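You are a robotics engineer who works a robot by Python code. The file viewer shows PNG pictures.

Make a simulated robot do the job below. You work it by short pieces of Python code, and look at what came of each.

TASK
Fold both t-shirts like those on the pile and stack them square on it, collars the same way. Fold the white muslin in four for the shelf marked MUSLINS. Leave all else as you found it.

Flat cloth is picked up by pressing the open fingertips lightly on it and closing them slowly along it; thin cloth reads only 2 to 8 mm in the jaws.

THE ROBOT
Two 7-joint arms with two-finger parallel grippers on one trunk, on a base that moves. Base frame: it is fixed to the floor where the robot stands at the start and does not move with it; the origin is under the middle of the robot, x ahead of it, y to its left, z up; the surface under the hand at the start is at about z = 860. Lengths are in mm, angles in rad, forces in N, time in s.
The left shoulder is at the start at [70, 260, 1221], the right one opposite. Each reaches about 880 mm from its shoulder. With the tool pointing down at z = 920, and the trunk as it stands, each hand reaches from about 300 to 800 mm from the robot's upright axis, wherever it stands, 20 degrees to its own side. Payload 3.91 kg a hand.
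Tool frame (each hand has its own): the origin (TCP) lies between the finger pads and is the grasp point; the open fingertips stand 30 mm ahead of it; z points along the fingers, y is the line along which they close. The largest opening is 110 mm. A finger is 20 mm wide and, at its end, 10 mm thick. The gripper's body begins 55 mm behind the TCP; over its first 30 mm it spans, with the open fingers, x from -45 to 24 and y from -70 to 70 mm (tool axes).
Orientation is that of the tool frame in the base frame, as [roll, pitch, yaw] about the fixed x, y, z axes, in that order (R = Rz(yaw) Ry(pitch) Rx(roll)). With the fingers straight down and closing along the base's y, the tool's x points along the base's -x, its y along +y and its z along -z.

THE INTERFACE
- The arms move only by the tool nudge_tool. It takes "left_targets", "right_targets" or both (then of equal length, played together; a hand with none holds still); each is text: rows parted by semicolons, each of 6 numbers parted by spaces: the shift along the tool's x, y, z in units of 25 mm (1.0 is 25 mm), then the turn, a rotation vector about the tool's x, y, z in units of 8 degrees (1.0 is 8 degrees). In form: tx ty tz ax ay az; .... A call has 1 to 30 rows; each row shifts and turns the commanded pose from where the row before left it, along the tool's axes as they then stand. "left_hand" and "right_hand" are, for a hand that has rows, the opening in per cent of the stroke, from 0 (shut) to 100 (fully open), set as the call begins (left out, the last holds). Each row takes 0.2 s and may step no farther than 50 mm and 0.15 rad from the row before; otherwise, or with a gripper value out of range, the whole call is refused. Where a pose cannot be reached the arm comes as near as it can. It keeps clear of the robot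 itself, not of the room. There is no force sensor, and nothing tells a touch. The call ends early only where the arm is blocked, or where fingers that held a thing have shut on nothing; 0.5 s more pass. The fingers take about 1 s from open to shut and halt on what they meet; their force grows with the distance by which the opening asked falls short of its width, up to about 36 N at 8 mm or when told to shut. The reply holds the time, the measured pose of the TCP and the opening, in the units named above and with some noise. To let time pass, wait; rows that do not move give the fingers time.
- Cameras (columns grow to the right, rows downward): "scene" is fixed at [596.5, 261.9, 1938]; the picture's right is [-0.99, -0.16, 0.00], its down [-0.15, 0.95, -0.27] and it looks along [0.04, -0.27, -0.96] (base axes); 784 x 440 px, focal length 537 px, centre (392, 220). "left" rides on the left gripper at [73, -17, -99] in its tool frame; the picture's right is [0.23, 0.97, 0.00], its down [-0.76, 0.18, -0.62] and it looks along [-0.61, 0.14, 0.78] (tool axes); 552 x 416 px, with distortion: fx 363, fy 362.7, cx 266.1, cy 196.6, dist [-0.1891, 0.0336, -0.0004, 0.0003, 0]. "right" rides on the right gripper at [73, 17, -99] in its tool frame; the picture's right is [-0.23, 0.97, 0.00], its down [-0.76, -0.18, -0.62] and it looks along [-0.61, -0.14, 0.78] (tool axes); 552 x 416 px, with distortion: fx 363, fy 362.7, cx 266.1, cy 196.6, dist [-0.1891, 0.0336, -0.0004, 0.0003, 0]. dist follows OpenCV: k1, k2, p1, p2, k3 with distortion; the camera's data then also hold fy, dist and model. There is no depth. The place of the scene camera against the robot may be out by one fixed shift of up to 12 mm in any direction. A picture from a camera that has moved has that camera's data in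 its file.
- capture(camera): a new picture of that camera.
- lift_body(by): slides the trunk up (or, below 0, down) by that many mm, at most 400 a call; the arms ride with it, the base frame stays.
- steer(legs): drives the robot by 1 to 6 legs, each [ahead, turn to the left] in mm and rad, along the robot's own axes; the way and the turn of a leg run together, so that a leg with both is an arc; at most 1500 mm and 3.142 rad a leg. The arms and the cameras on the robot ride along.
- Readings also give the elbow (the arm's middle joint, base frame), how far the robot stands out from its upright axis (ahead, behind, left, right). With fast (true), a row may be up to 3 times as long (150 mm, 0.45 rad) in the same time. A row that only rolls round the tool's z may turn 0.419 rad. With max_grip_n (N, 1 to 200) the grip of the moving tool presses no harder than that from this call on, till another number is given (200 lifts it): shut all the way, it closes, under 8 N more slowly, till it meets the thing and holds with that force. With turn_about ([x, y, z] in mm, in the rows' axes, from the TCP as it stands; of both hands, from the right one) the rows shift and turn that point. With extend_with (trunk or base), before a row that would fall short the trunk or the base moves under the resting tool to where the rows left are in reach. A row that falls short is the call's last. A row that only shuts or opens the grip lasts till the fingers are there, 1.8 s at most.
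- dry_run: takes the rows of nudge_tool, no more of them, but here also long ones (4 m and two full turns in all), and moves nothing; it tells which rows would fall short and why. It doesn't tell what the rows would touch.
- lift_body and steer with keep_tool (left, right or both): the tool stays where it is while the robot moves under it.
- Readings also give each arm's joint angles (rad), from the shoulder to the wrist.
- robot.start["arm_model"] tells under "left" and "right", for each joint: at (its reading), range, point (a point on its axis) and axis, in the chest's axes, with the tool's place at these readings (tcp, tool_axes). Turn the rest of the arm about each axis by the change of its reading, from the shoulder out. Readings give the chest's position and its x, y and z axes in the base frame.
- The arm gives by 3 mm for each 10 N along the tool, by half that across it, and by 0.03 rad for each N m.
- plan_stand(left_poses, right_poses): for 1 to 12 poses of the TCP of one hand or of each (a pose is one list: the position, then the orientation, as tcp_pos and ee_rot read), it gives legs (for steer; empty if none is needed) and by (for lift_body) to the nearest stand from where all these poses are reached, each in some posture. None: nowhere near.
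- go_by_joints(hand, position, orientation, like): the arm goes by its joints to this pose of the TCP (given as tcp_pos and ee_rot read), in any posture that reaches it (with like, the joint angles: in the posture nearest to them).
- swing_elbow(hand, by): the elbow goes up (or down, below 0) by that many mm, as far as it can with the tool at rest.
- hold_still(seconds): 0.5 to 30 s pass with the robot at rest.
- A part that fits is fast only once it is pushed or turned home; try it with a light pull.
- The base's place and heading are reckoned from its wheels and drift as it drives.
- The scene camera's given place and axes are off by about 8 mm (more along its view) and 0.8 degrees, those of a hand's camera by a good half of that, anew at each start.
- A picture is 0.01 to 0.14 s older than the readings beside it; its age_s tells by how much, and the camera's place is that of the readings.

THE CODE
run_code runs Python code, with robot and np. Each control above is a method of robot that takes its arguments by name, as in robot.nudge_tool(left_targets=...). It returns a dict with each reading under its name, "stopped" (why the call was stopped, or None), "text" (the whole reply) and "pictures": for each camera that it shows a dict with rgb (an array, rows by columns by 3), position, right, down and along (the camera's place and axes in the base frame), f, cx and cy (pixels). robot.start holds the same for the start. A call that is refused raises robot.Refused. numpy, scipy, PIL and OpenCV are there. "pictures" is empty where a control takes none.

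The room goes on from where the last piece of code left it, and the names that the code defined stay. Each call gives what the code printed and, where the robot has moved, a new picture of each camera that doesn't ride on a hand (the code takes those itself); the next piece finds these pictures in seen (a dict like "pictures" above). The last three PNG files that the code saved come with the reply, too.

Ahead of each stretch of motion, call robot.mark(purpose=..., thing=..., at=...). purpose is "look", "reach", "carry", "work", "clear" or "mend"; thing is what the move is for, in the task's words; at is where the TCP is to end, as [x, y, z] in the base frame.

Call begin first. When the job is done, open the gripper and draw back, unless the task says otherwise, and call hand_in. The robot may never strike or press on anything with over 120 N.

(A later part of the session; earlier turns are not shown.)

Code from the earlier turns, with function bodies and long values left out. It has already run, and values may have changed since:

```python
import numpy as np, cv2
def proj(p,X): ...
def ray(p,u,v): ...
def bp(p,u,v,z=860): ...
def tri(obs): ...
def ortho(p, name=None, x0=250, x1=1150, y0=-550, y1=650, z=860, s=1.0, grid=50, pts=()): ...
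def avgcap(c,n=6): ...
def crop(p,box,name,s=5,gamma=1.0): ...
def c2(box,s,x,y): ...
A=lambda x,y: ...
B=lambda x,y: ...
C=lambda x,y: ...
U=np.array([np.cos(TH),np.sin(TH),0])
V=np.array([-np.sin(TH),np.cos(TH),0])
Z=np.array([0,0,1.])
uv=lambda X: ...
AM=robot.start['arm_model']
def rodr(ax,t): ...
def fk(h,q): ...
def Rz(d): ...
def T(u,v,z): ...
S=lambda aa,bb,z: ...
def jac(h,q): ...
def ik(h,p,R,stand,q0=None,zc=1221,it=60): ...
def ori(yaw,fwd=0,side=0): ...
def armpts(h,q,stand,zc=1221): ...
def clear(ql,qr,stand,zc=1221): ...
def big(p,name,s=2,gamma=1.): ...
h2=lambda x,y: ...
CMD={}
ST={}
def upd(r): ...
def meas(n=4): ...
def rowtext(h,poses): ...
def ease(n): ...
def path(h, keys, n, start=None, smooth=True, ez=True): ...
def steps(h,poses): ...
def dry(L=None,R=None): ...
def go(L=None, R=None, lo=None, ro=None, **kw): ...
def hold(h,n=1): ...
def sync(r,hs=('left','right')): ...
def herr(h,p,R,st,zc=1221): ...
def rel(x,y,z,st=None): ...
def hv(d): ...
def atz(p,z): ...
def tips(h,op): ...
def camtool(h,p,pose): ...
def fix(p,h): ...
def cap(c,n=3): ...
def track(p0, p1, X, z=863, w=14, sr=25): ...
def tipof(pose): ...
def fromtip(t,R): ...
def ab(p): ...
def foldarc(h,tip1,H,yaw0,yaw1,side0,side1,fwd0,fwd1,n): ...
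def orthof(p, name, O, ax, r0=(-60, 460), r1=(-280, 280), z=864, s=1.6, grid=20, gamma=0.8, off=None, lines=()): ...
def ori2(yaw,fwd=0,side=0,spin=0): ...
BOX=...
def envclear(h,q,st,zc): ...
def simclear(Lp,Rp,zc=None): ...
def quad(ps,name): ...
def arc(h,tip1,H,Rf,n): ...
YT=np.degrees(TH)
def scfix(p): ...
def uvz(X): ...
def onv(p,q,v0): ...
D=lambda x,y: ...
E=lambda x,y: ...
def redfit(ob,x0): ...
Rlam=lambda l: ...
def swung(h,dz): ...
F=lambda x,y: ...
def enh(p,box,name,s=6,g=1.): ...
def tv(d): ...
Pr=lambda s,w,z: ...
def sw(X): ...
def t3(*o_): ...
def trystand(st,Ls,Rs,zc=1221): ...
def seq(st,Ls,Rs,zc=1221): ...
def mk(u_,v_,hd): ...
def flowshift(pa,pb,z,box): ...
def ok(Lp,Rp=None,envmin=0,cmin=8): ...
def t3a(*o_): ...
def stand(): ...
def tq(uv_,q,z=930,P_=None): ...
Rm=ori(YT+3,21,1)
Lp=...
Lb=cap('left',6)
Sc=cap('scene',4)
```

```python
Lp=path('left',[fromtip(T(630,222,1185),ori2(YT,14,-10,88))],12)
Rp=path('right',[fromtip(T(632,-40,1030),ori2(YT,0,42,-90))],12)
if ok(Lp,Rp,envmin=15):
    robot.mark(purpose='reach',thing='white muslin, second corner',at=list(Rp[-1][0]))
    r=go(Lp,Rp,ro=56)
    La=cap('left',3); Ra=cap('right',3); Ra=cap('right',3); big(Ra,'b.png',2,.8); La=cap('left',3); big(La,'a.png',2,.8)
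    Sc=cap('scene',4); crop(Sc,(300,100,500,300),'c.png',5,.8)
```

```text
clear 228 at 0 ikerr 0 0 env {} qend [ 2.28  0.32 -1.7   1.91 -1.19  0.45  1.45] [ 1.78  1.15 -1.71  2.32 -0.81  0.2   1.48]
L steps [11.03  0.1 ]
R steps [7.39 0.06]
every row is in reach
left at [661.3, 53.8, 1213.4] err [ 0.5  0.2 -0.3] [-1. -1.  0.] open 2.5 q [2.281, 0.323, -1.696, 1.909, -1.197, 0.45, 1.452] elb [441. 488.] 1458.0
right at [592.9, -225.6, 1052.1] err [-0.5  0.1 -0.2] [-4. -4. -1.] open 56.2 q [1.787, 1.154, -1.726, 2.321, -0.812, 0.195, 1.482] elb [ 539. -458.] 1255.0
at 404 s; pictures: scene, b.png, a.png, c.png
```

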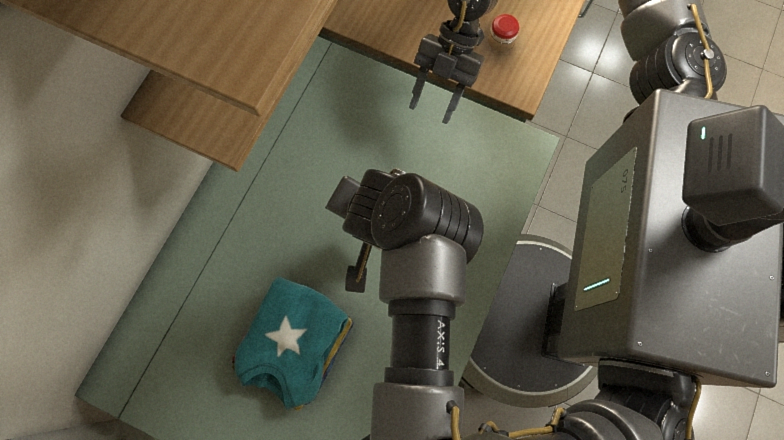

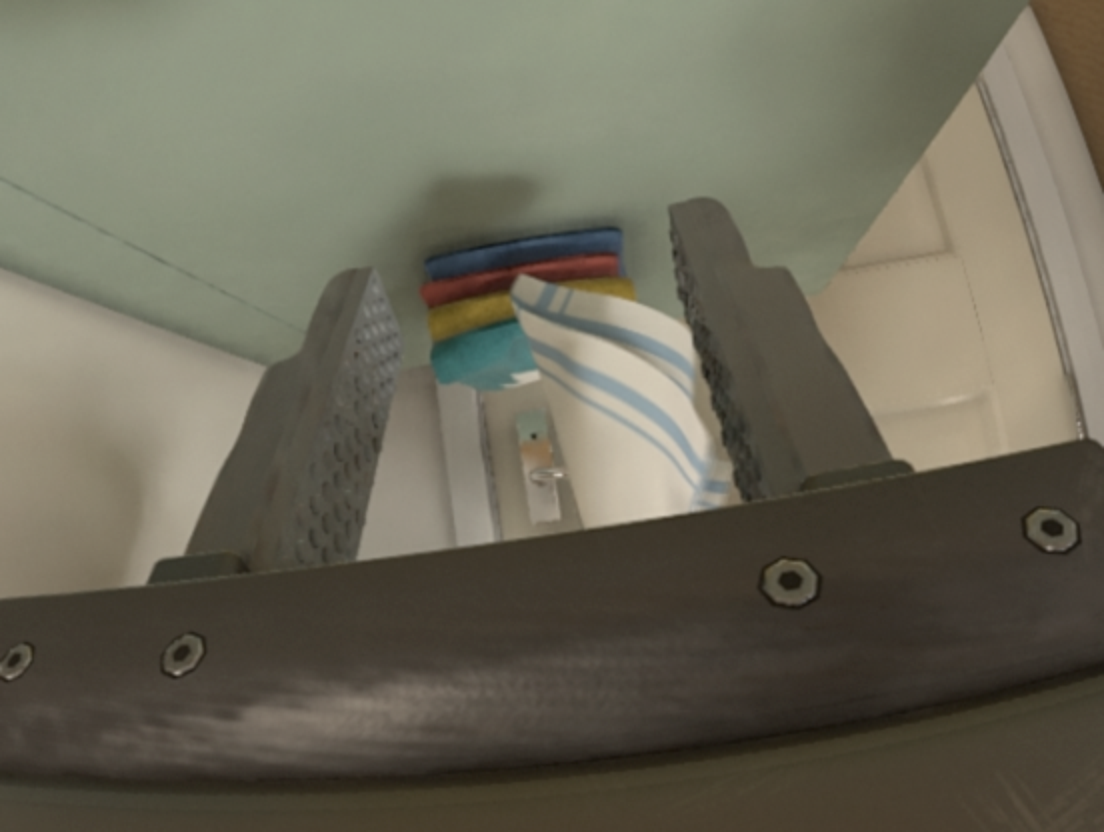

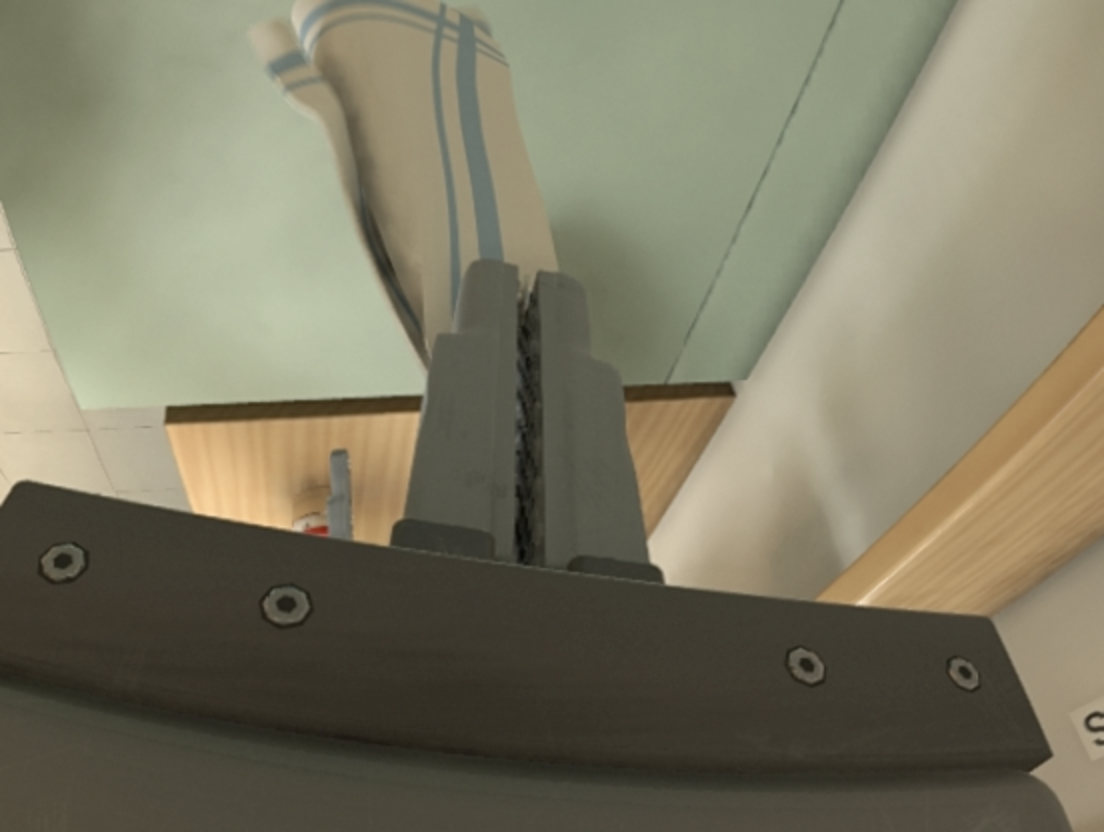

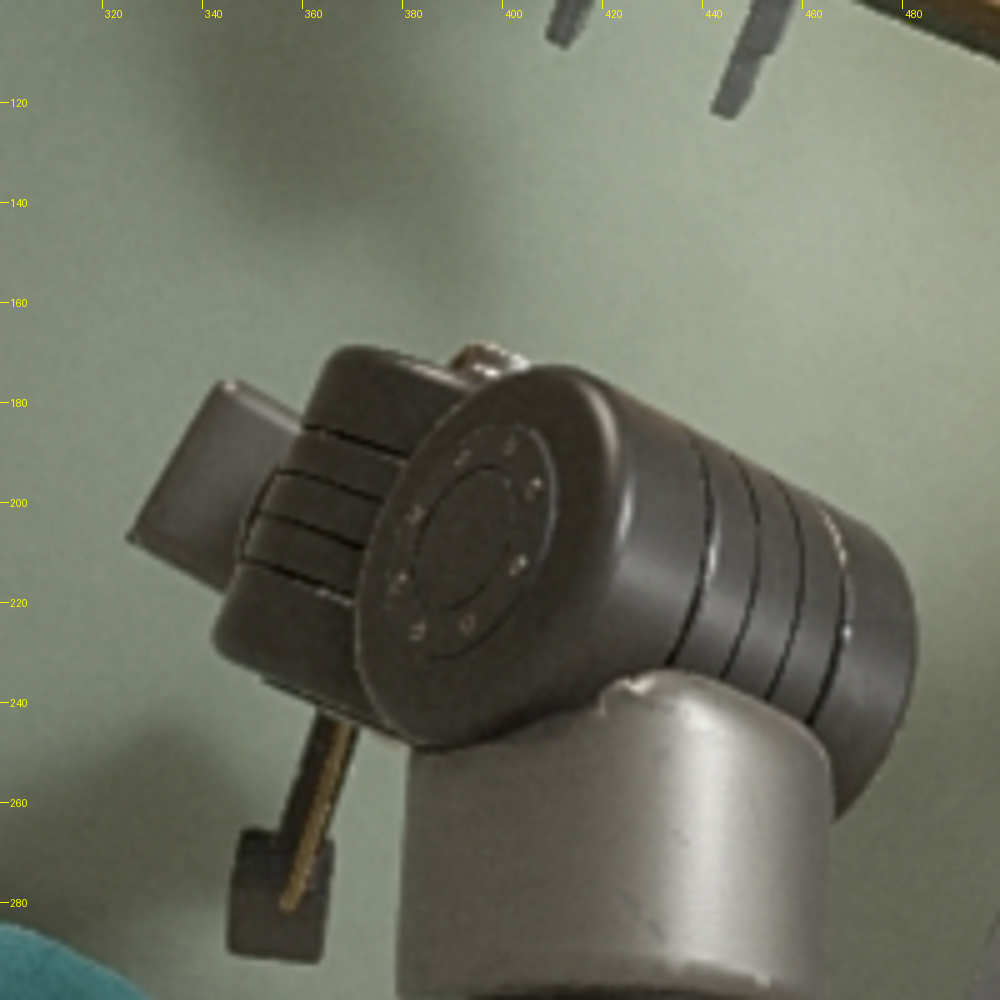

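```python
La=cap('left',6); Ra=cap('right',6)
crop(La,(110,0,300,200),'a.png',5,.8); crop(Ra,(240,120,400,270),'b.png',7,1.)
print(uvz(La['position']),uvz(Ra['position']))
for q in [(124,16),(254,31),(228,3),(210,185)]: print('L',q,[uvz(bp(La,*q,z)) for z in (920,1000,1040,1100)])
for q in [(260,138),(364,244),(340,162),(292,262)]: print('R',q,[uvz(onv(Ra,q,v)) for v in (120,170,220,270)])
```

```text
[ 590.  325. 1294.] [ 614. -176. 1077.]
L (124, 16) [array([552., 167., 920.]), array([ 560.,  201., 1000.]), array([ 564.,  218., 1040.]), array([ 570.,  243., 1100.])]
L (254, 31) [array([689., 158., 920.]), array([ 668.,  194., 1000.]), array([ 658.,  212., 1040.]), array([ 642.,  238., 1100.])]
L (228, 3) [array([657., 187., 920.]), array([ 643.,  217., 1000.]), array([ 635.,  231., 1040.]), array([ 625.,  253., 1100.])]
L (210, 185) [array([662., -92., 920.]), array([ 647.,   -3., 1000.]), array([ 639.,   41., 1040.]), array([ 627.,  108., 1100.])]
R (260, 138) [array([656., 120., 972.]), array([663., 170., 954.]), array([670., 220., 936.]), array([677., 270., 918.])]
R (364, 244) [array([ 586.,  120., 1075.]), array([ 581.,  170., 1075.]), array([ 576.,  220., 1075.]), array([ 571.,  270., 1074.])]
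R (340, 162) [array([ 593.,  120., 1006.]), array([589., 170., 994.]), array([585., 220., 982.]), array([582., 270., 969.])]
R (292, 262) [array([ 645.,  120., 1080.]), array([ 650.,  170., 1081.]), array([ 656.,  220., 1081.]), array([ 661.,  270., 1082.])]
at 405 s; pictures: a.png, b.png
```

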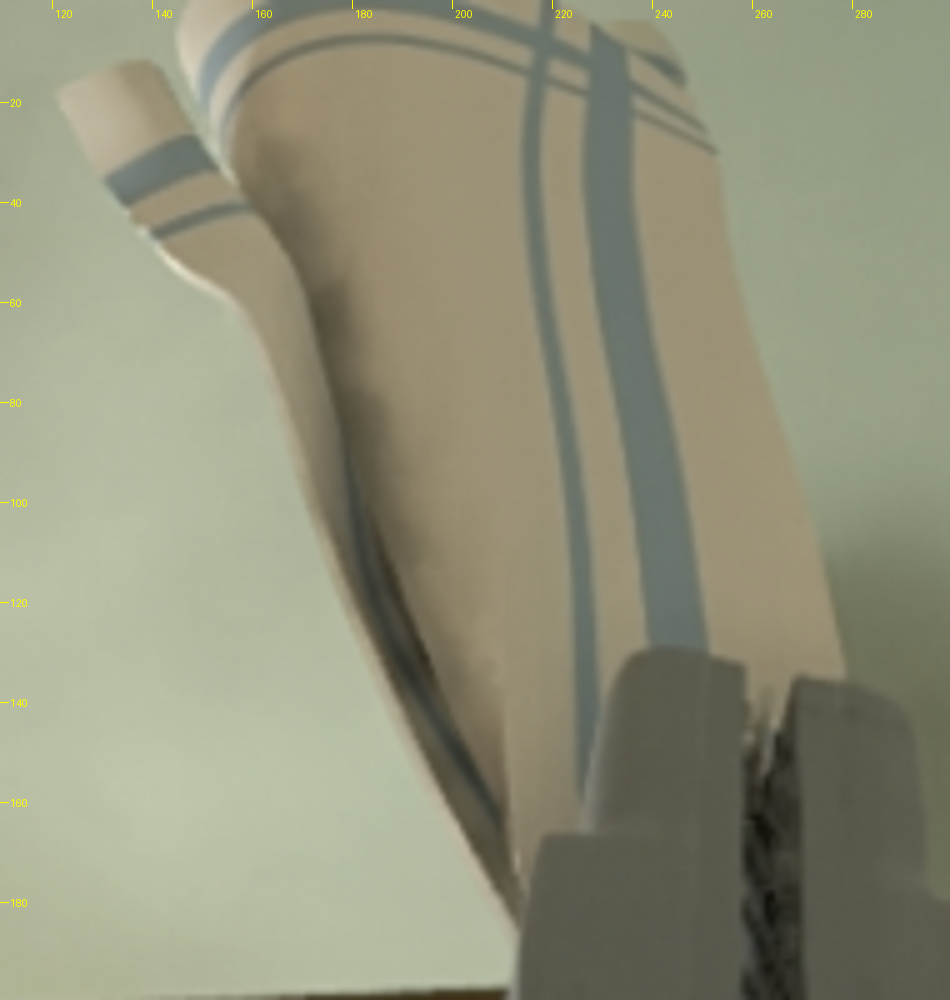

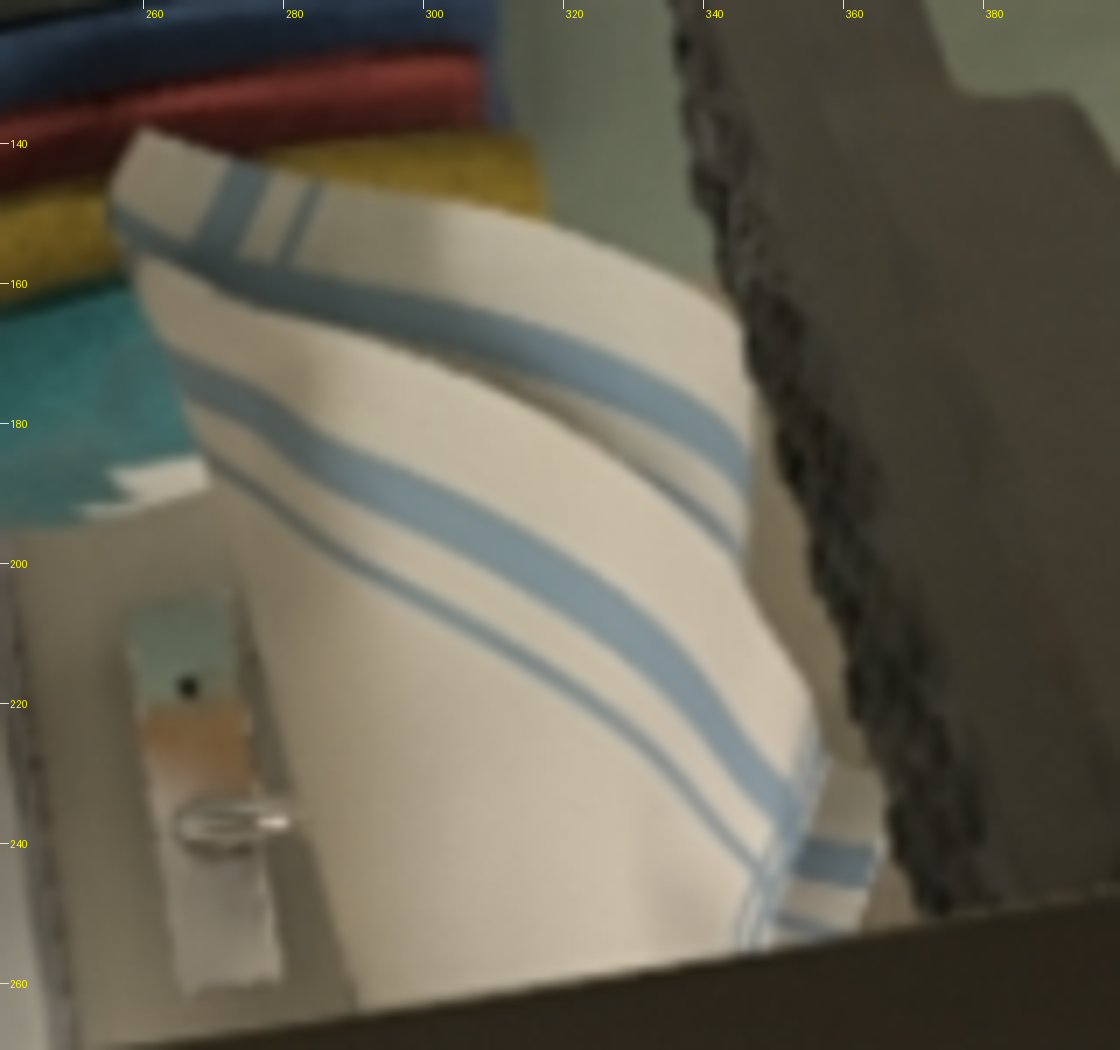

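```python
Bq=tri([(La,121,17),(Ra,365,229)]); print(uvz(Bq[0]),Bq[1])
tl=tipof(CMD['left']); tl1=T(682,238,1135); B1=tl1+Rz(45)@(Bq[0]-tl); print(uvz(B1))
RB=ori2(YT-45,0,42,-90)
Lp=path('left',[fromtip(tl1,ori2(YT,14,-10,133))],12)
Rp=path('right',[fromtip(B1-tv(45)*55+Z*8,RB)],12)
if ok(Lp,Rp,envmin=15):
    robot.mark(purpose='reach',thing='white muslin, second corner',at=list(Rp[-1][0]))
    r=go(Lp,Rp,ro=44)
    La=cap('left',3); Ra=cap('right',3); Ra=cap('right',3); big(Ra,'b.png',2,.8); La=cap('left',3); big(La,'a.png',2,.8)
```

```text
[ 568.  226. 1059.] [3.7 3.7]
[ 636.  197. 1009.]
clear 118 at 11 ikerr 0 30 env {'r_up': (55, 6), 'l_up': (84, 11)} qend [ 2.13  0.31 -1.73  1.77 -1.22  0.34  2.07] [ 2.39 -0.13 -2.55  2.44 -0.17 -0.74  2.98]
L steps [7.8  0.08]
R steps [22.2   0.08]
right hand would fall short: row 11, 12 (row 11: joint 3, 4, 7 at its end (1 is at the shoulder); short by 11.0 mm and 0.035 rad; another posture of the arm reaches the last pose; with extend_with the robot looks for a place from which the rows are in reach)
at 405 s; pictures: scene
```

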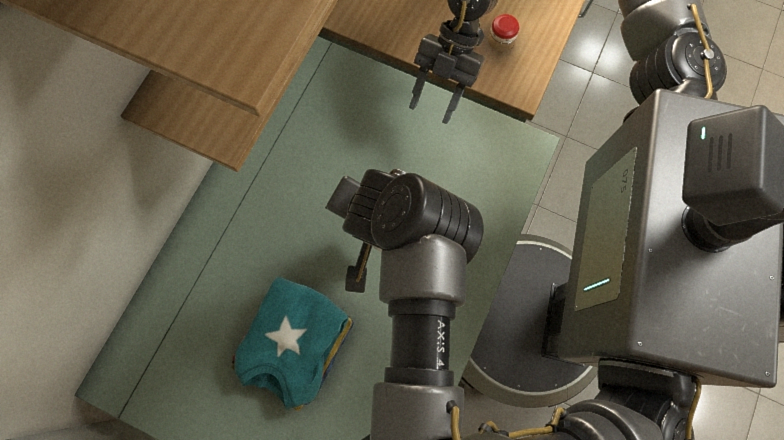

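```python
import inspect
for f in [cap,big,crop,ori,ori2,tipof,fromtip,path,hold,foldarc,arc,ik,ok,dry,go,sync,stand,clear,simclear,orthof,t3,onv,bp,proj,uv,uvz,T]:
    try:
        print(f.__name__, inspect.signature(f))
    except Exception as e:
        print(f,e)
ps=cap('scene','s'); pl=cap('left','l'); pr=cap('right','r')
big(ps,'s.png',2); big(pl,'l.png',2); big(pr,'r.png',2)
print(BOX)
```

```text
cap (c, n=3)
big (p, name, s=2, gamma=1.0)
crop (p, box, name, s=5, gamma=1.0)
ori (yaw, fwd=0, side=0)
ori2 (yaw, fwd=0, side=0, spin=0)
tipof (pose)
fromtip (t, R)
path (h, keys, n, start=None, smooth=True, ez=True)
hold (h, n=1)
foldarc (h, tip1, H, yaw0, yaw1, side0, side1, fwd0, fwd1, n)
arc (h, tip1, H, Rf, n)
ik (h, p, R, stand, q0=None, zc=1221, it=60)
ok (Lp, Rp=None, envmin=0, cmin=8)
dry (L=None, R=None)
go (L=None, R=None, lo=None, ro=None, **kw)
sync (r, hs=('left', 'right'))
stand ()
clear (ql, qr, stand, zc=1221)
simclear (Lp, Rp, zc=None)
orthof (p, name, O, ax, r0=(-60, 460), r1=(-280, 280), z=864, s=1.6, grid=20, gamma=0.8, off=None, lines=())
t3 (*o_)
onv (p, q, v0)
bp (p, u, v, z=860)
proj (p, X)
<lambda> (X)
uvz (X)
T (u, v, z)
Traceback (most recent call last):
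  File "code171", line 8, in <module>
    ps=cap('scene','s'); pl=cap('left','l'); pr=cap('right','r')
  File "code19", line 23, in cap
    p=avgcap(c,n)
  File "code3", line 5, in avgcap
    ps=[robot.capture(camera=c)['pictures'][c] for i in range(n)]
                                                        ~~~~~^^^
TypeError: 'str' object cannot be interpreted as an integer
at 405 s; pictures: none, as the robot has not moved
```

```python
ps=cap('scene'); pl=cap('left'); pr=cap('right')
big(ps,'s.png',2); big(pl,'l.png',2); big(pr,'r.png',2)
print(BOX)
for h in ('left','right'):
    print(h, uvz(tipof(CMD[h])))
print(ST.keys() if hasattr(ST,'keys') else ST)
print(stand())
```

```text
{'low': ((820, 1040), (-900, 248), (1178, 1204)), 'up': ((710, 1040), (-900, 248), (1460, 1486)), 'wall': ((-900, 1100), (765, 900), (0, 2500)), 'back': ((1022, 1200), (-900, 900), (0, 2500)), 'unit': ((-900, -100), (405, 900), (0, 2200)), 'jar': ((550, 640), (-420, -325), (0, 1000)), 'handle': ((610, 800), (705, 900), (975, 1050))}
left [ 630.  222. 1185.]
right [ 632.  -40. 1030.]
dict_keys(['stopped', 'taken', 'left_tcp_pos', 'left_ee_rot', 'right_tcp_pos', 'right_ee_rot', 'robot x, y, heading', 't', 'left_opening', 'left_joint angles', 'left_elbow', 'right_opening', 'right_joint angles', 'right_elbow', "left joints allow a turn about the tool's z of", "right joints allow a turn about the tool's z of", 'trunk travel left (down, up)', 'stands out', 'chest position', 'chest axes'])
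[184.1   22.3   -0.06]
at 405 s; pictures: s.png, l.png, r.png
```

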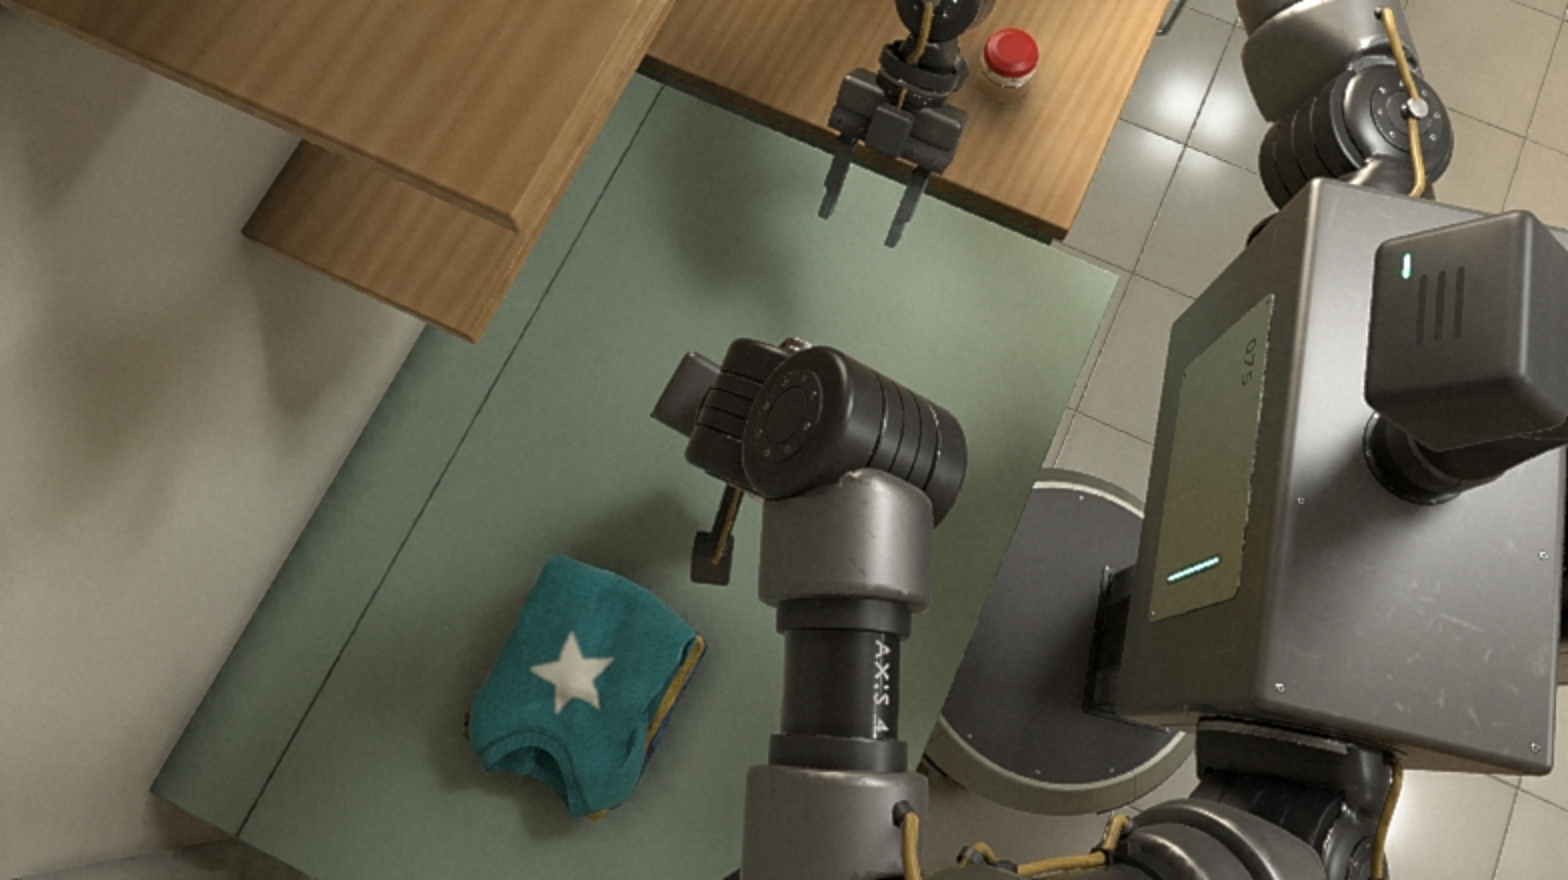

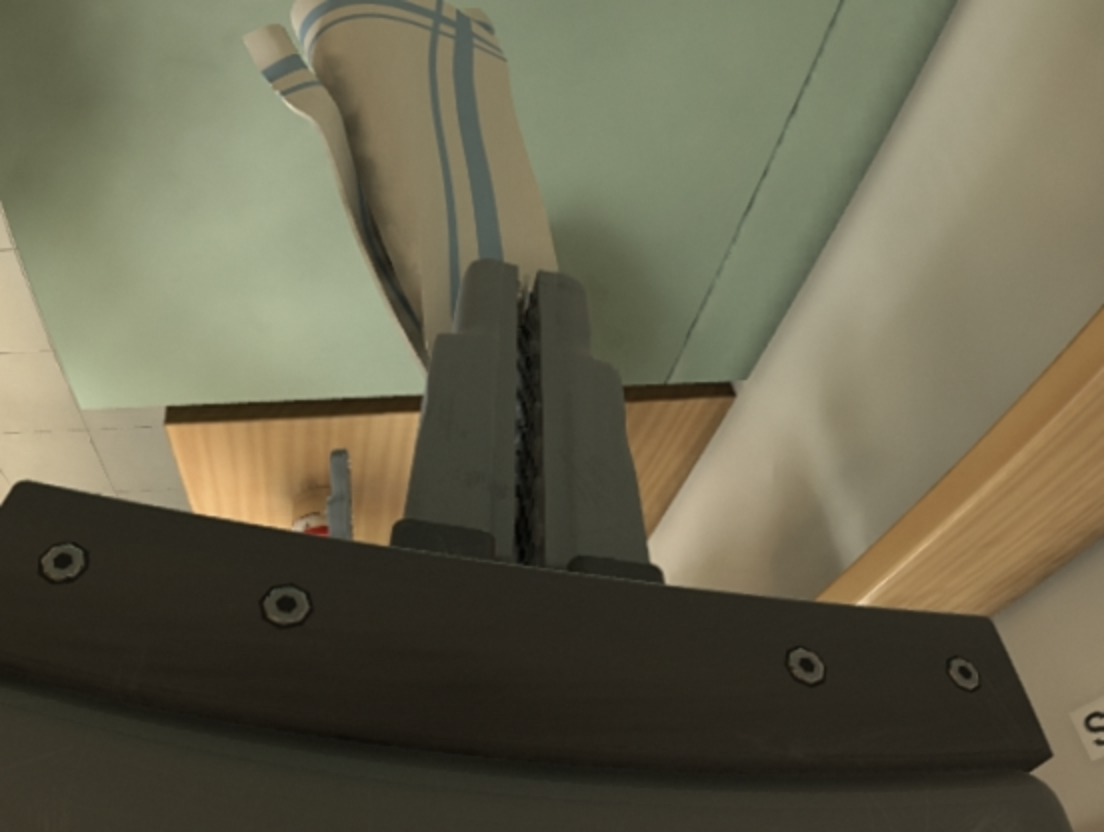

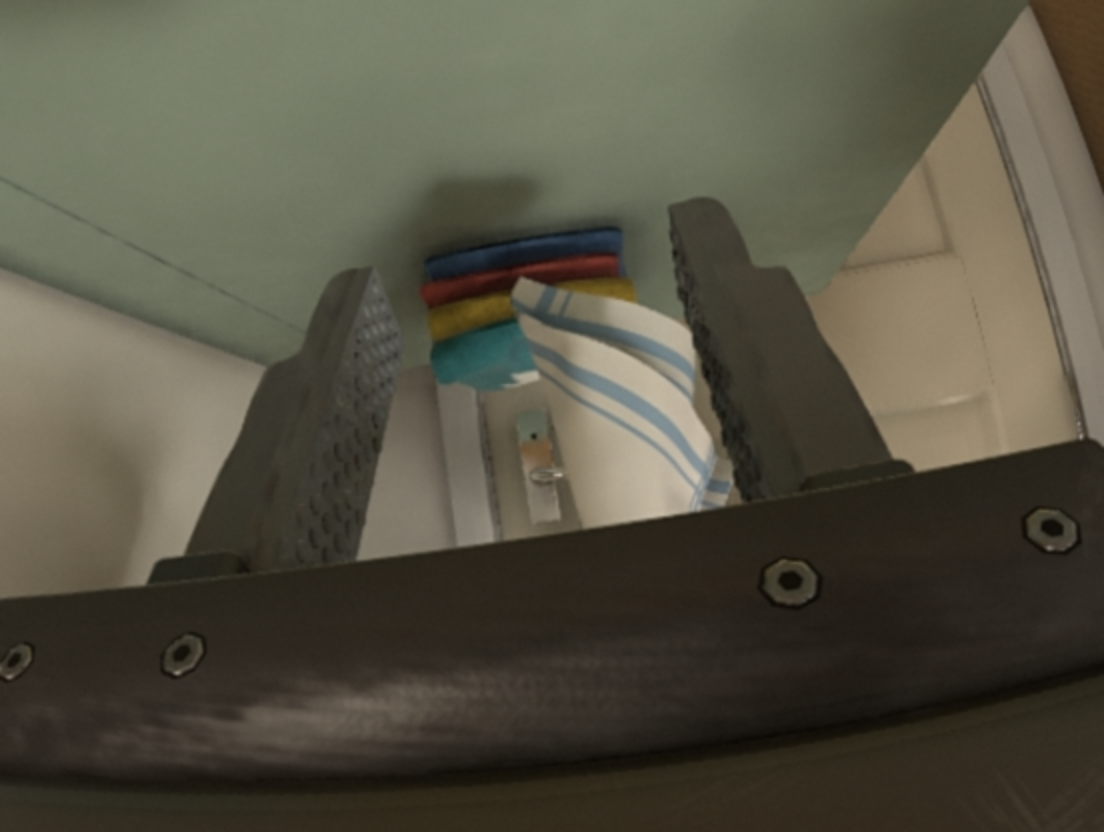

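```python
np.set_printoptions(precision=2,suppress=True)
print(YT, U, V)
for h in ('left','right'):
    p,R=CMD[h][:2]
    print(h,p,R, ST[h+'_joint angles'])
    print(' axes in uvz: x',uvz(R[:,0]),'y',uvz(R[:,1]),'z',uvz(R[:,2]))
am=robot.start['arm_model']
for h in ('left','right'):
    print(h,[ (j['range']) for j in am[h]['joints']] if isinstance(am[h],dict) and 'joints' in am[h] else am[h])
print(ik('right',*CMD['right'][:2],stand(),q0=np.array(ST['right_joint angles'])))
```

```text
-15.399999999999999 [ 0.96 -0.27  0.  ] [0.27 0.96 0.  ]
left [ 660.83   53.65 1213.67] [[ 0.33  0.92  0.18]
 [ 0.93 -0.29 -0.23]
 [-0.16  0.25 -0.96]] [2.281, 0.323, -1.696, 1.909, -1.197, 0.45, 1.452]
 axes in uvz: x [ 0.  1. -0.] y [ 1. -0.  0.] z [ 0. -0. -1.]
right [ 593.36 -225.75 1052.29] [[-0.2  -0.96  0.18]
 [-0.72  0.27  0.65]
 [-0.67 -0.   -0.74]] [1.787, 1.154, -1.726, 2.321, -0.812, 0.195, 1.482]
 axes in uvz: x [ 0. -1. -1.] y [-1. -0. -0.] z [ 0.  1. -1.]
left {'at': [2.19737, 0.63129, -2.24955, 1.6338, -1.26187, 0.47508, 2.4761], 'range': [[-1.15192, 2.96706], [-0.40143, 2.56563], [-2.56563, 2.56563], [0.03491, 2.51327], [-1.46608, 1.46608], [-2.00713, 2.00713], [-3.00197, 3.00197]], 'point': [[69.8, 187.6, 0.1], [69.8, 260.0, 0.1], [144.0, 327.0, 53.9], [340.1, 463.8, 171.9], [523.7, 326.7, 123.8], [551.7, 348.4, 54.9], [551.8, 348.4, -0.1]], 'axis': [[0.0, -1.0, -0.0001], [-0.5866, -0.0001, 0.8099], [-0.6538, -0.5901, -0.4736], [0.1565, 0.507, -0.8476], [-0.6991, -0.5493, -0.4577], [-0.617, 0.7869, -0.0021], [-0.0015, 0.0014, 1.0]], 'slides': [False, False, False, False, False, False, False], 'tcp': [552.0, 348.2, -135.1], 'tool_axes': [[-1.0, 0.0005, -0.0015], [0.0005, 1.0, -0.0014], [0.0015, -0.0014, -1.0]]}
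right {'at': [2.58937, 0.2234, -2.19493, 1.95599, -0.8676, 0.79151, -3.0093], 'range': [[-1.15192, 2.96706], [-0.40143, 2.56563], [-2.56563, 2.56563], [0.03491, 2.51327], [-1.46608, 1.46608], [-2.00713, 2.00713], [-3.00197, 3.00197]], 'point': [[69.8, -187.9, 0.1], [69.8, -260.3, 0.1], [127.8, -285.5, 94.3], [281.6, -319.7, 309.5], [385.9, -127.3, 226.2], [440.6, -120.1, 171.7], [440.6, -120.0, 116.7]], 'axis': [[0.0, -1.0, -0.0001], [0.8515, 0.0001, -0.5244], [0.5113, -0.2217, 0.8303], [-0.623, 0.5698, 0.5358], [0.6963, 0.092, 0.7118], [-0.1311, 0.9914, 0.0002], [0.0005, 0.0002, -1.0]], 'slides': [False, False, False, False, False, False, False], 'tcp': [440.7, -120.0, -18.3], 'tool_axes': [[-1.0, 0.0008, -0.0005], [0.0008, 1.0, 0.0002], [0.0005, 0.0002, -1.0]]}
(array([ 1.78,  1.15, -1.73,  2.31, -0.81,  0.2 ,  1.48]), np.float64(0.028077591587577055))
at 405 s; pictures: none, as the robot has not moved
```

```python
def onu(p,q,u0):
    d=ray(p,*q); t=(u0-p['position']@U)/(d@U); return p['position']+t*d
print('label S', uvz(onu(pl,(547,365),1025)), uvz(onu(pl,(536,356),1025)), uvz(onu(pl,(543,380),1025)))
tl0=T(630,222,1185); Bo=T(568,226,1059)-tl0
st=stand(); ql0=np.array(ST['left_joint angles']); qr0=np.array(ST['right_joint angles'])
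lo_,hi_=np.array(AM['right']['range']).T
res=[]
for d in (45,55,65,75):
  for (ul,vl,zl) in [(660,230,1150),(690,230,1150),(660,230,1185),(690,230,1185),(660,200,1150),(640,230,1135)]:
    Rl=Rz(d)@ori2(YT,14,-10,88); tl=T(ul,vl,zl); B=tl+Rz(d)@Bo
    ql,el=ik('left',*fromtip(tl,Rl),st,ql0)
    for mis in (0,15):
      for tilt in (30,42):
        Rr=ori2(YT-(90-d)+mis,0,tilt,-90)
        pre=B-Rr[:,2]*45; g=B+Rr[:,2]*20
        q1,e1=ik('right',*fromtip(pre,Rr),st,qr0); q2,e2=ik('right',*fromtip(g,Rr),st,q1)
        m=min(np.min(np.minimum(q1-lo_,hi_-q1)),np.min(np.minimum(q2-lo_,hi_-q2)))
        ml=np.min(np.minimum(ql-lo_,hi_-ql))
        envl=min(envclear('left',ql,st,1221).values())
        res.append((d,ul,vl,zl,mis,tilt,round(el),round(e1),round(e2),round(m,2),round(ml,2),round(clear(ql,q2,st)),round(envl),uvz(B).tolist()))
for r_ in res:
    if r_[6]<1 and r_[7]<1 and r_[8]<1 and r_[9]>.1 and r_[10]>.1 and r_[12]>15: print(r_)
```

```text
label S [1025.  -23. 1299.] [1025.  -32. 1282.] [1025.  -39. 1314.]
(45, 660, 230, 1150, 15, 30, 0, 0, 0, np.float64(0.2), np.float64(0.13), 24, 103, [613.0, 189.0, 1024.0])
(45, 690, 230, 1150, 15, 30, 0, 0, 0, np.float64(0.33), np.float64(0.13), 24, 78, [643.0, 189.0, 1024.0])
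(45, 690, 230, 1150, 15, 42, 0, 0, 0, np.float64(0.17), np.float64(0.13), 61, 78, [643.0, 189.0, 1024.0])
(45, 660, 200, 1150, 15, 30, 0, 0, 0, np.float64(0.17), np.float64(0.13), 23, 103, [613.0, 159.0, 1024.0])
(45, 640, 230, 1135, 15, 30, 0, 0, 0, np.float64(0.12), np.float64(0.14), 23, 127, [593.0, 189.0, 1009.0])
at 405 s; pictures: none, as the robot has not moved
```

```python
for d in (45,55,65,75,90):
    Rl=Rz(d)@ori2(YT,14,-10,88); tl=T(680,230,1150)
    ql,el=ik('left',*fromtip(tl,Rl),st,ql0); print(d,ql,round(el))
    Rl=ori2(YT,14,-10,88+d)
    ql,el=ik('left',*fromtip(tl,Rl),st,ql0); print('  spin',d,ql,round(el), envclear('left',ql,st,1221))
for r_ in res:
    if r_[1]==690 and r_[3]==1150: print(r_)
```

```text
45 [ 2.23  0.14 -1.78  1.75 -1.34  0.32  2.13] 0
  spin 45 [ 2.15  0.29 -1.71  1.76 -1.23  0.37  2.08] 0 {'low': np.float64(106.04500482426278), 'up': np.float64(78.55933724193447), 'wall': np.float64(228.78599163047124), 'back': np.float64(297.5743856290088), 'unit': np.float64(237.61905606557247), 'jar': np.float64(559.0566480877703), 'handle': np.float64(399.8582785320836)}
55 [ 2.23  0.1  -1.78  1.71 -1.38  0.33  2.29] 0
  spin 55 [ 2.14  0.29 -1.7   1.75 -1.25  0.36  2.25] 0 {'low': np.float64(111.56693355486618), 'up': np.float64(78.40298676059231), 'wall': np.float64(228.23969659566097), 'back': np.float64(303.03384821779616), 'unit': np.float64(237.6189943051969), 'jar': np.float64(555.2509858094163), 'handle': np.float64(397.0305029738227)}
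65 [ 2.23  0.06 -1.79  1.67 -1.42  0.36  2.43] 0
  spin 65 [ 2.14  0.29 -1.68  1.75 -1.27  0.36  2.42] 0 {'low': np.float64(117.72468791659736), 'up': np.float64(78.16025887078841), 'wall': np.float64(227.70773972031748), 'back': np.float64(309.23335841955236), 'unit': np.float64(237.6189335870029), 'jar': np.float64(552.5802955616132), 'handle': np.float64(394.2438461702712)}
75 [ 2.25  0.01 -1.83  1.62 -1.45  0.4   2.57] 0
  spin 75 [ 2.13  0.29 -1.67  1.75 -1.28  0.35  2.59] 0 {'low': np.float64(124.44327334319772), 'up': np.float64(78.0532507664605), 'wall': np.float64(227.2681402479148), 'back': np.float64(316.2443132714508), 'unit': np.float64(237.6188737208277), 'jar': np.float64(550.8345682388906), 'handle': np.float64(391.54527974537694)}
90 [ 2.28 -0.06 -1.91  1.54 -1.45  0.49  2.77] 0
  spin 90 [ 2.11  0.29 -1.65  1.75 -1.3   0.34  2.85] 0 {'low': np.float64(131.48739749433696), 'up': np.float64(77.79535896657752), 'wall': np.float64(226.66116586924477), 'back': np.float64(324.3918860876154), 'unit': np.float64(237.61878491494178), 'jar': np.float64(550.5884340107337), 'handle': np.float64(387.5527026618276)}
(45, 690, 230, 1150, 0, 30, 0, 9, 0, np.float64(0.02), np.float64(0.13), 18, 78, [643.0, 189.0, 1024.0])
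(45, 690, 230, 1150, 0, 42, 0, 25, 2, np.float64(0.02), np.float64(0.13), 50, 78, [643.0, 189.0, 1024.0])
(45, 690, 230, 1150, 15, 30, 0, 0, 0, np.float64(0.33), np.float64(0.13), 24, 78, [643.0, 189.0, 1024.0])
(45, 690, 230, 1150, 15, 42, 0, 0, 0, np.float64(0.17), np.float64(0.13), 61, 78, [643.0, 189.0, 1024.0])
(55, 690, 230, 1150, 0, 30, 0, 0, 0, np.float64(0.23), np.float64(0.09), 20, 76, [651.0, 182.0, 1024.0])
(55, 690, 230, 1150, 0, 42, 0, 0, 0, np.float64(0.15), np.float64(0.09), 58, 76, [651.0, 182.0, 1024.0])
(55, 690, 230, 1150, 15, 30, 0, 0, 0, np.float64(0.38), np.float64(0.09), 24, 76, [651.0, 182.0, 1024.0])
(55, 690, 230, 1150, 15, 42, 0, 0, 0, np.float64(0.23), np.float64(0.09), 61, 76, [651.0, 182.0, 1024.0])
(65, 690, 230, 1150, 0, 30, 0, 0, 0, np.float64(0.37), np.float64(0.04), 20, 73, [660.0, 175.0, 1024.0])
(65, 690, 230, 1150, 0, 42, 0, 0, 0, np.float64(0.22), np.float64(0.04), 58, 73, [660.0, 175.0, 1024.0])
(65, 690, 230, 1150, 15, 30, 0, 0, 0, np.float64(0.46), np.float64(0.04), 24, 73, [660.0, 175.0, 1024.0])
(65, 690, 230, 1150, 15, 42, 0, 0, 0, np.float64(0.33), np.float64(0.04), 61, 73, [660.0, 175.0, 1024.0])
(75, 690, 230, 1150, 0, 30, 0, 0, 0, np.float64(0.45), np.float64(0.02), 20, 68, [670.0, 171.0, 1024.0])
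(75, 690, 230, 1150, 0, 42, 0, 0, 0, np.float64(0.32), np.float64(0.02), 58, 68, [670.0, 171.0, 1024.0])
(75, 690, 230, 1150, 15, 30, 0, 0, 0, np.float64(0.52), np.float64(0.02), 24, 68, [670.0, 171.0, 1024.0])
(75, 690, 230, 1150, 15, 42, 0, 0, 0, np.float64(0.46), np.float64(0.02), 61, 68, [670.0, 171.0, 1024.0])
at 405 s; pictures: none, as the robot has not moved
```

```python
d=70; tl=T(685,232,1150); Rl=ori2(YT,14,-10,88+d); B=tl+Rz(d)@Bo
Rr=ori2(YT-15,0,42,-90); pre=B-Rr[:,2]*62
print(uvz(B),uvz(pre))
n=13
Lp=path('left',[fromtip(tl,Rl)],n)
Rp=path('right',[fromtip(pre,Rr)],n)
if ok(Lp,Rp):
    robot.mark(purpose='reach',thing='second corner of the white muslin',at=Rp[-1][0].tolist())
    r=go(Lp,Rp,ro=56)
    pl=cap('left'); pr=cap('right'); ps=cap('scene')
    big(ps,'s.png',2); big(pl,'l.png',2); big(pr,'r.png',2)
```

```text
[ 660.  175. 1024.] [ 649.  135. 1070.]
clear 95 at 12 ikerr 0 0 env {'l_up': (75, 12)} qend [ 2.13  0.29 -1.68  1.73 -1.28  0.36  2.49] [ 1.86  0.6  -1.68  2.25 -0.85 -0.18  2.14]
L steps [6.46 0.12]
R steps [17.69  0.03]
every row is in reach
left at [716.8, 48.5, 1178.9] err [ 0.3 -0.2  0.2] [2. 1. 3.] open 2.5 q [2.169, 0.283, -1.745, 1.735, -1.213, 0.382, 2.506] elb [473. 479.] 1425.0
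right at [651.2, -60.0, 1091.8] err [-0.5 -0.4 -0.6] [-1.  2. -3.] open 56.2 q [1.862, 0.595, -1.674, 2.255, -0.853, -0.183, 2.15] elb [ 645. -285.] 1312.0
at 409 s; pictures: scene, s.png, l.png, r.png
```

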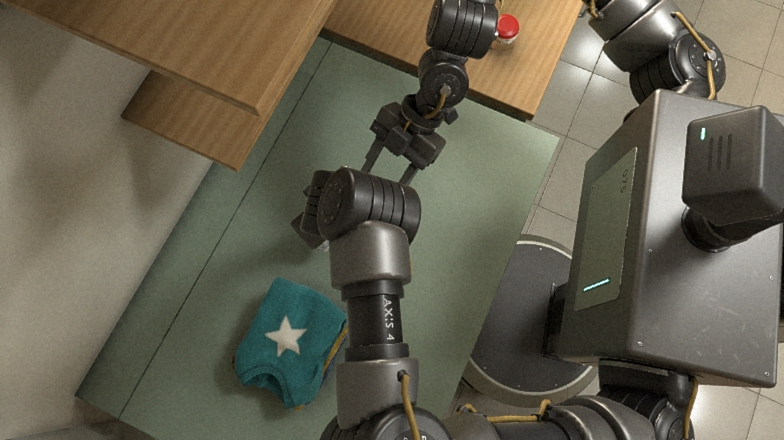

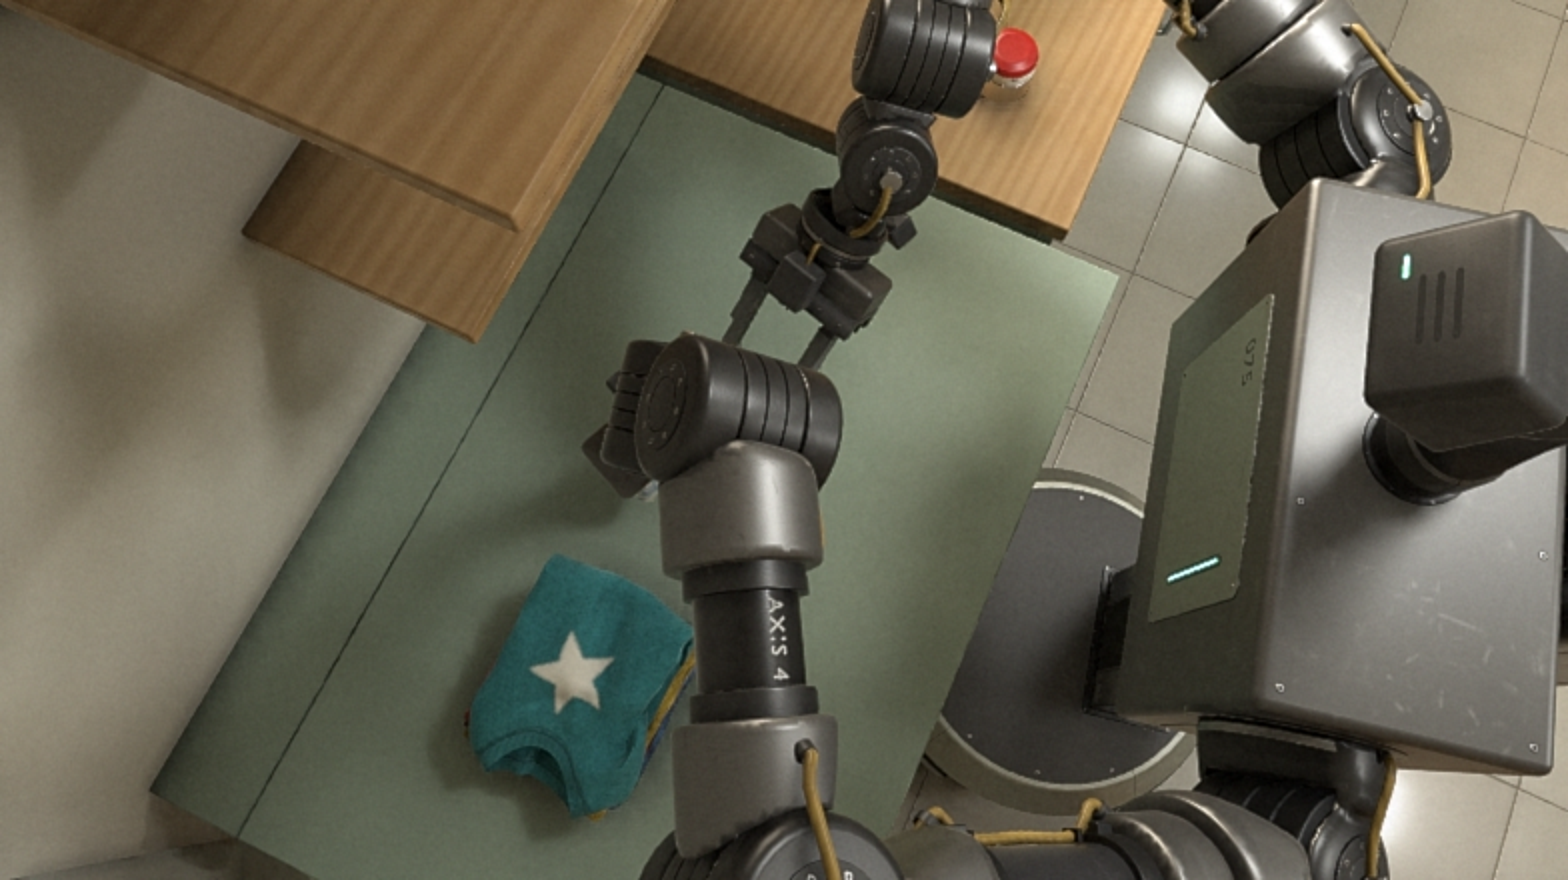

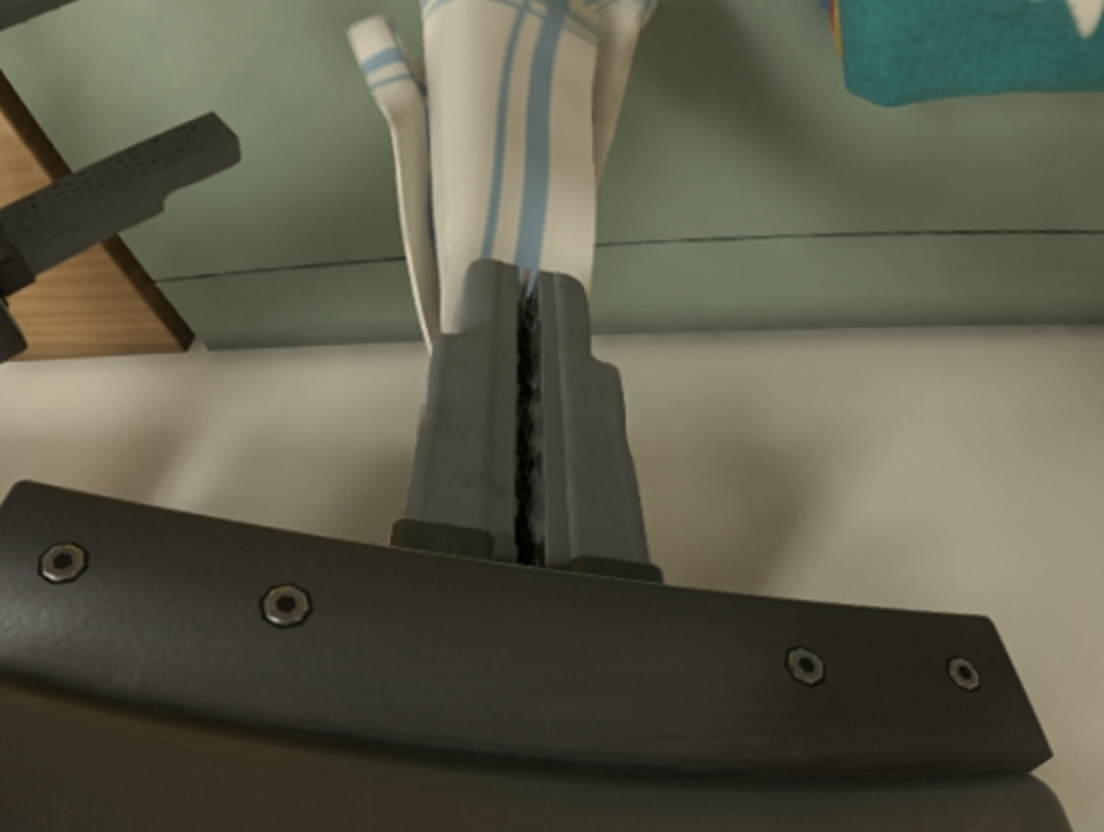

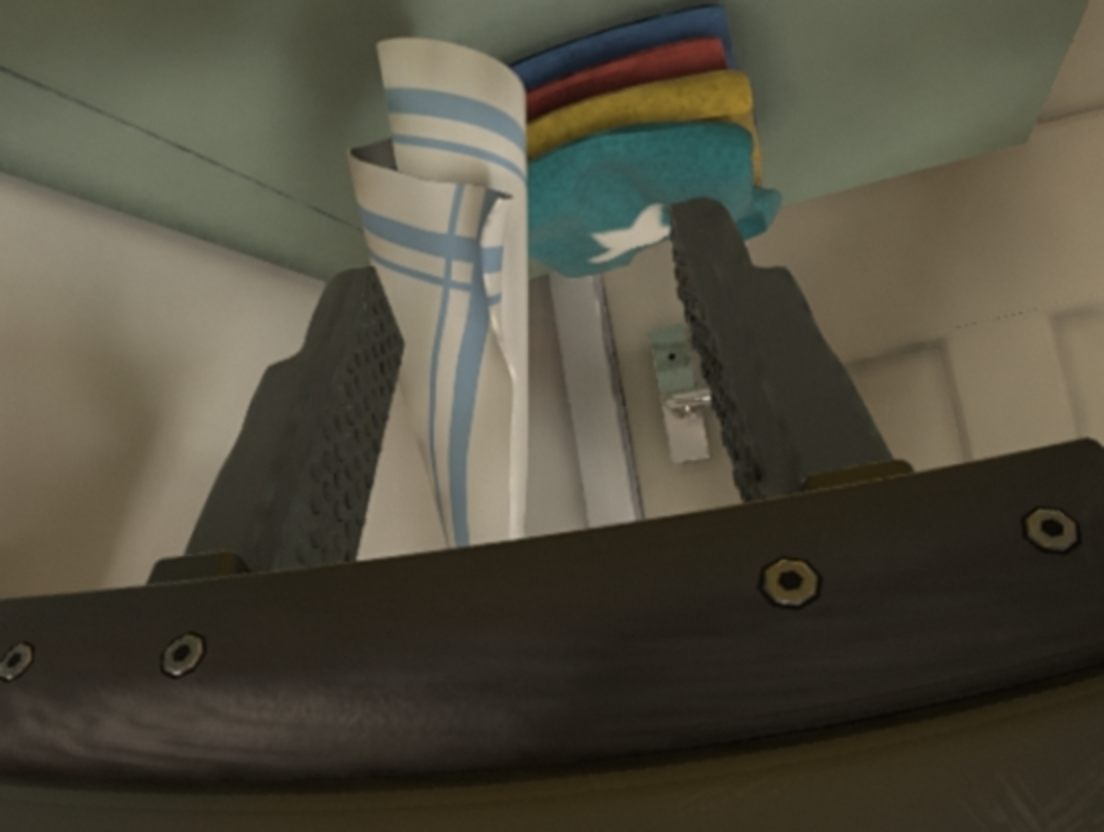

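```python
crop(pl,(150,0,340,190),'l.png',5,0.9); crop(pr,(160,10,300,280),'r.png',4,0.9)
```

```text
at 409 s; pictures: l.png, r.png
```

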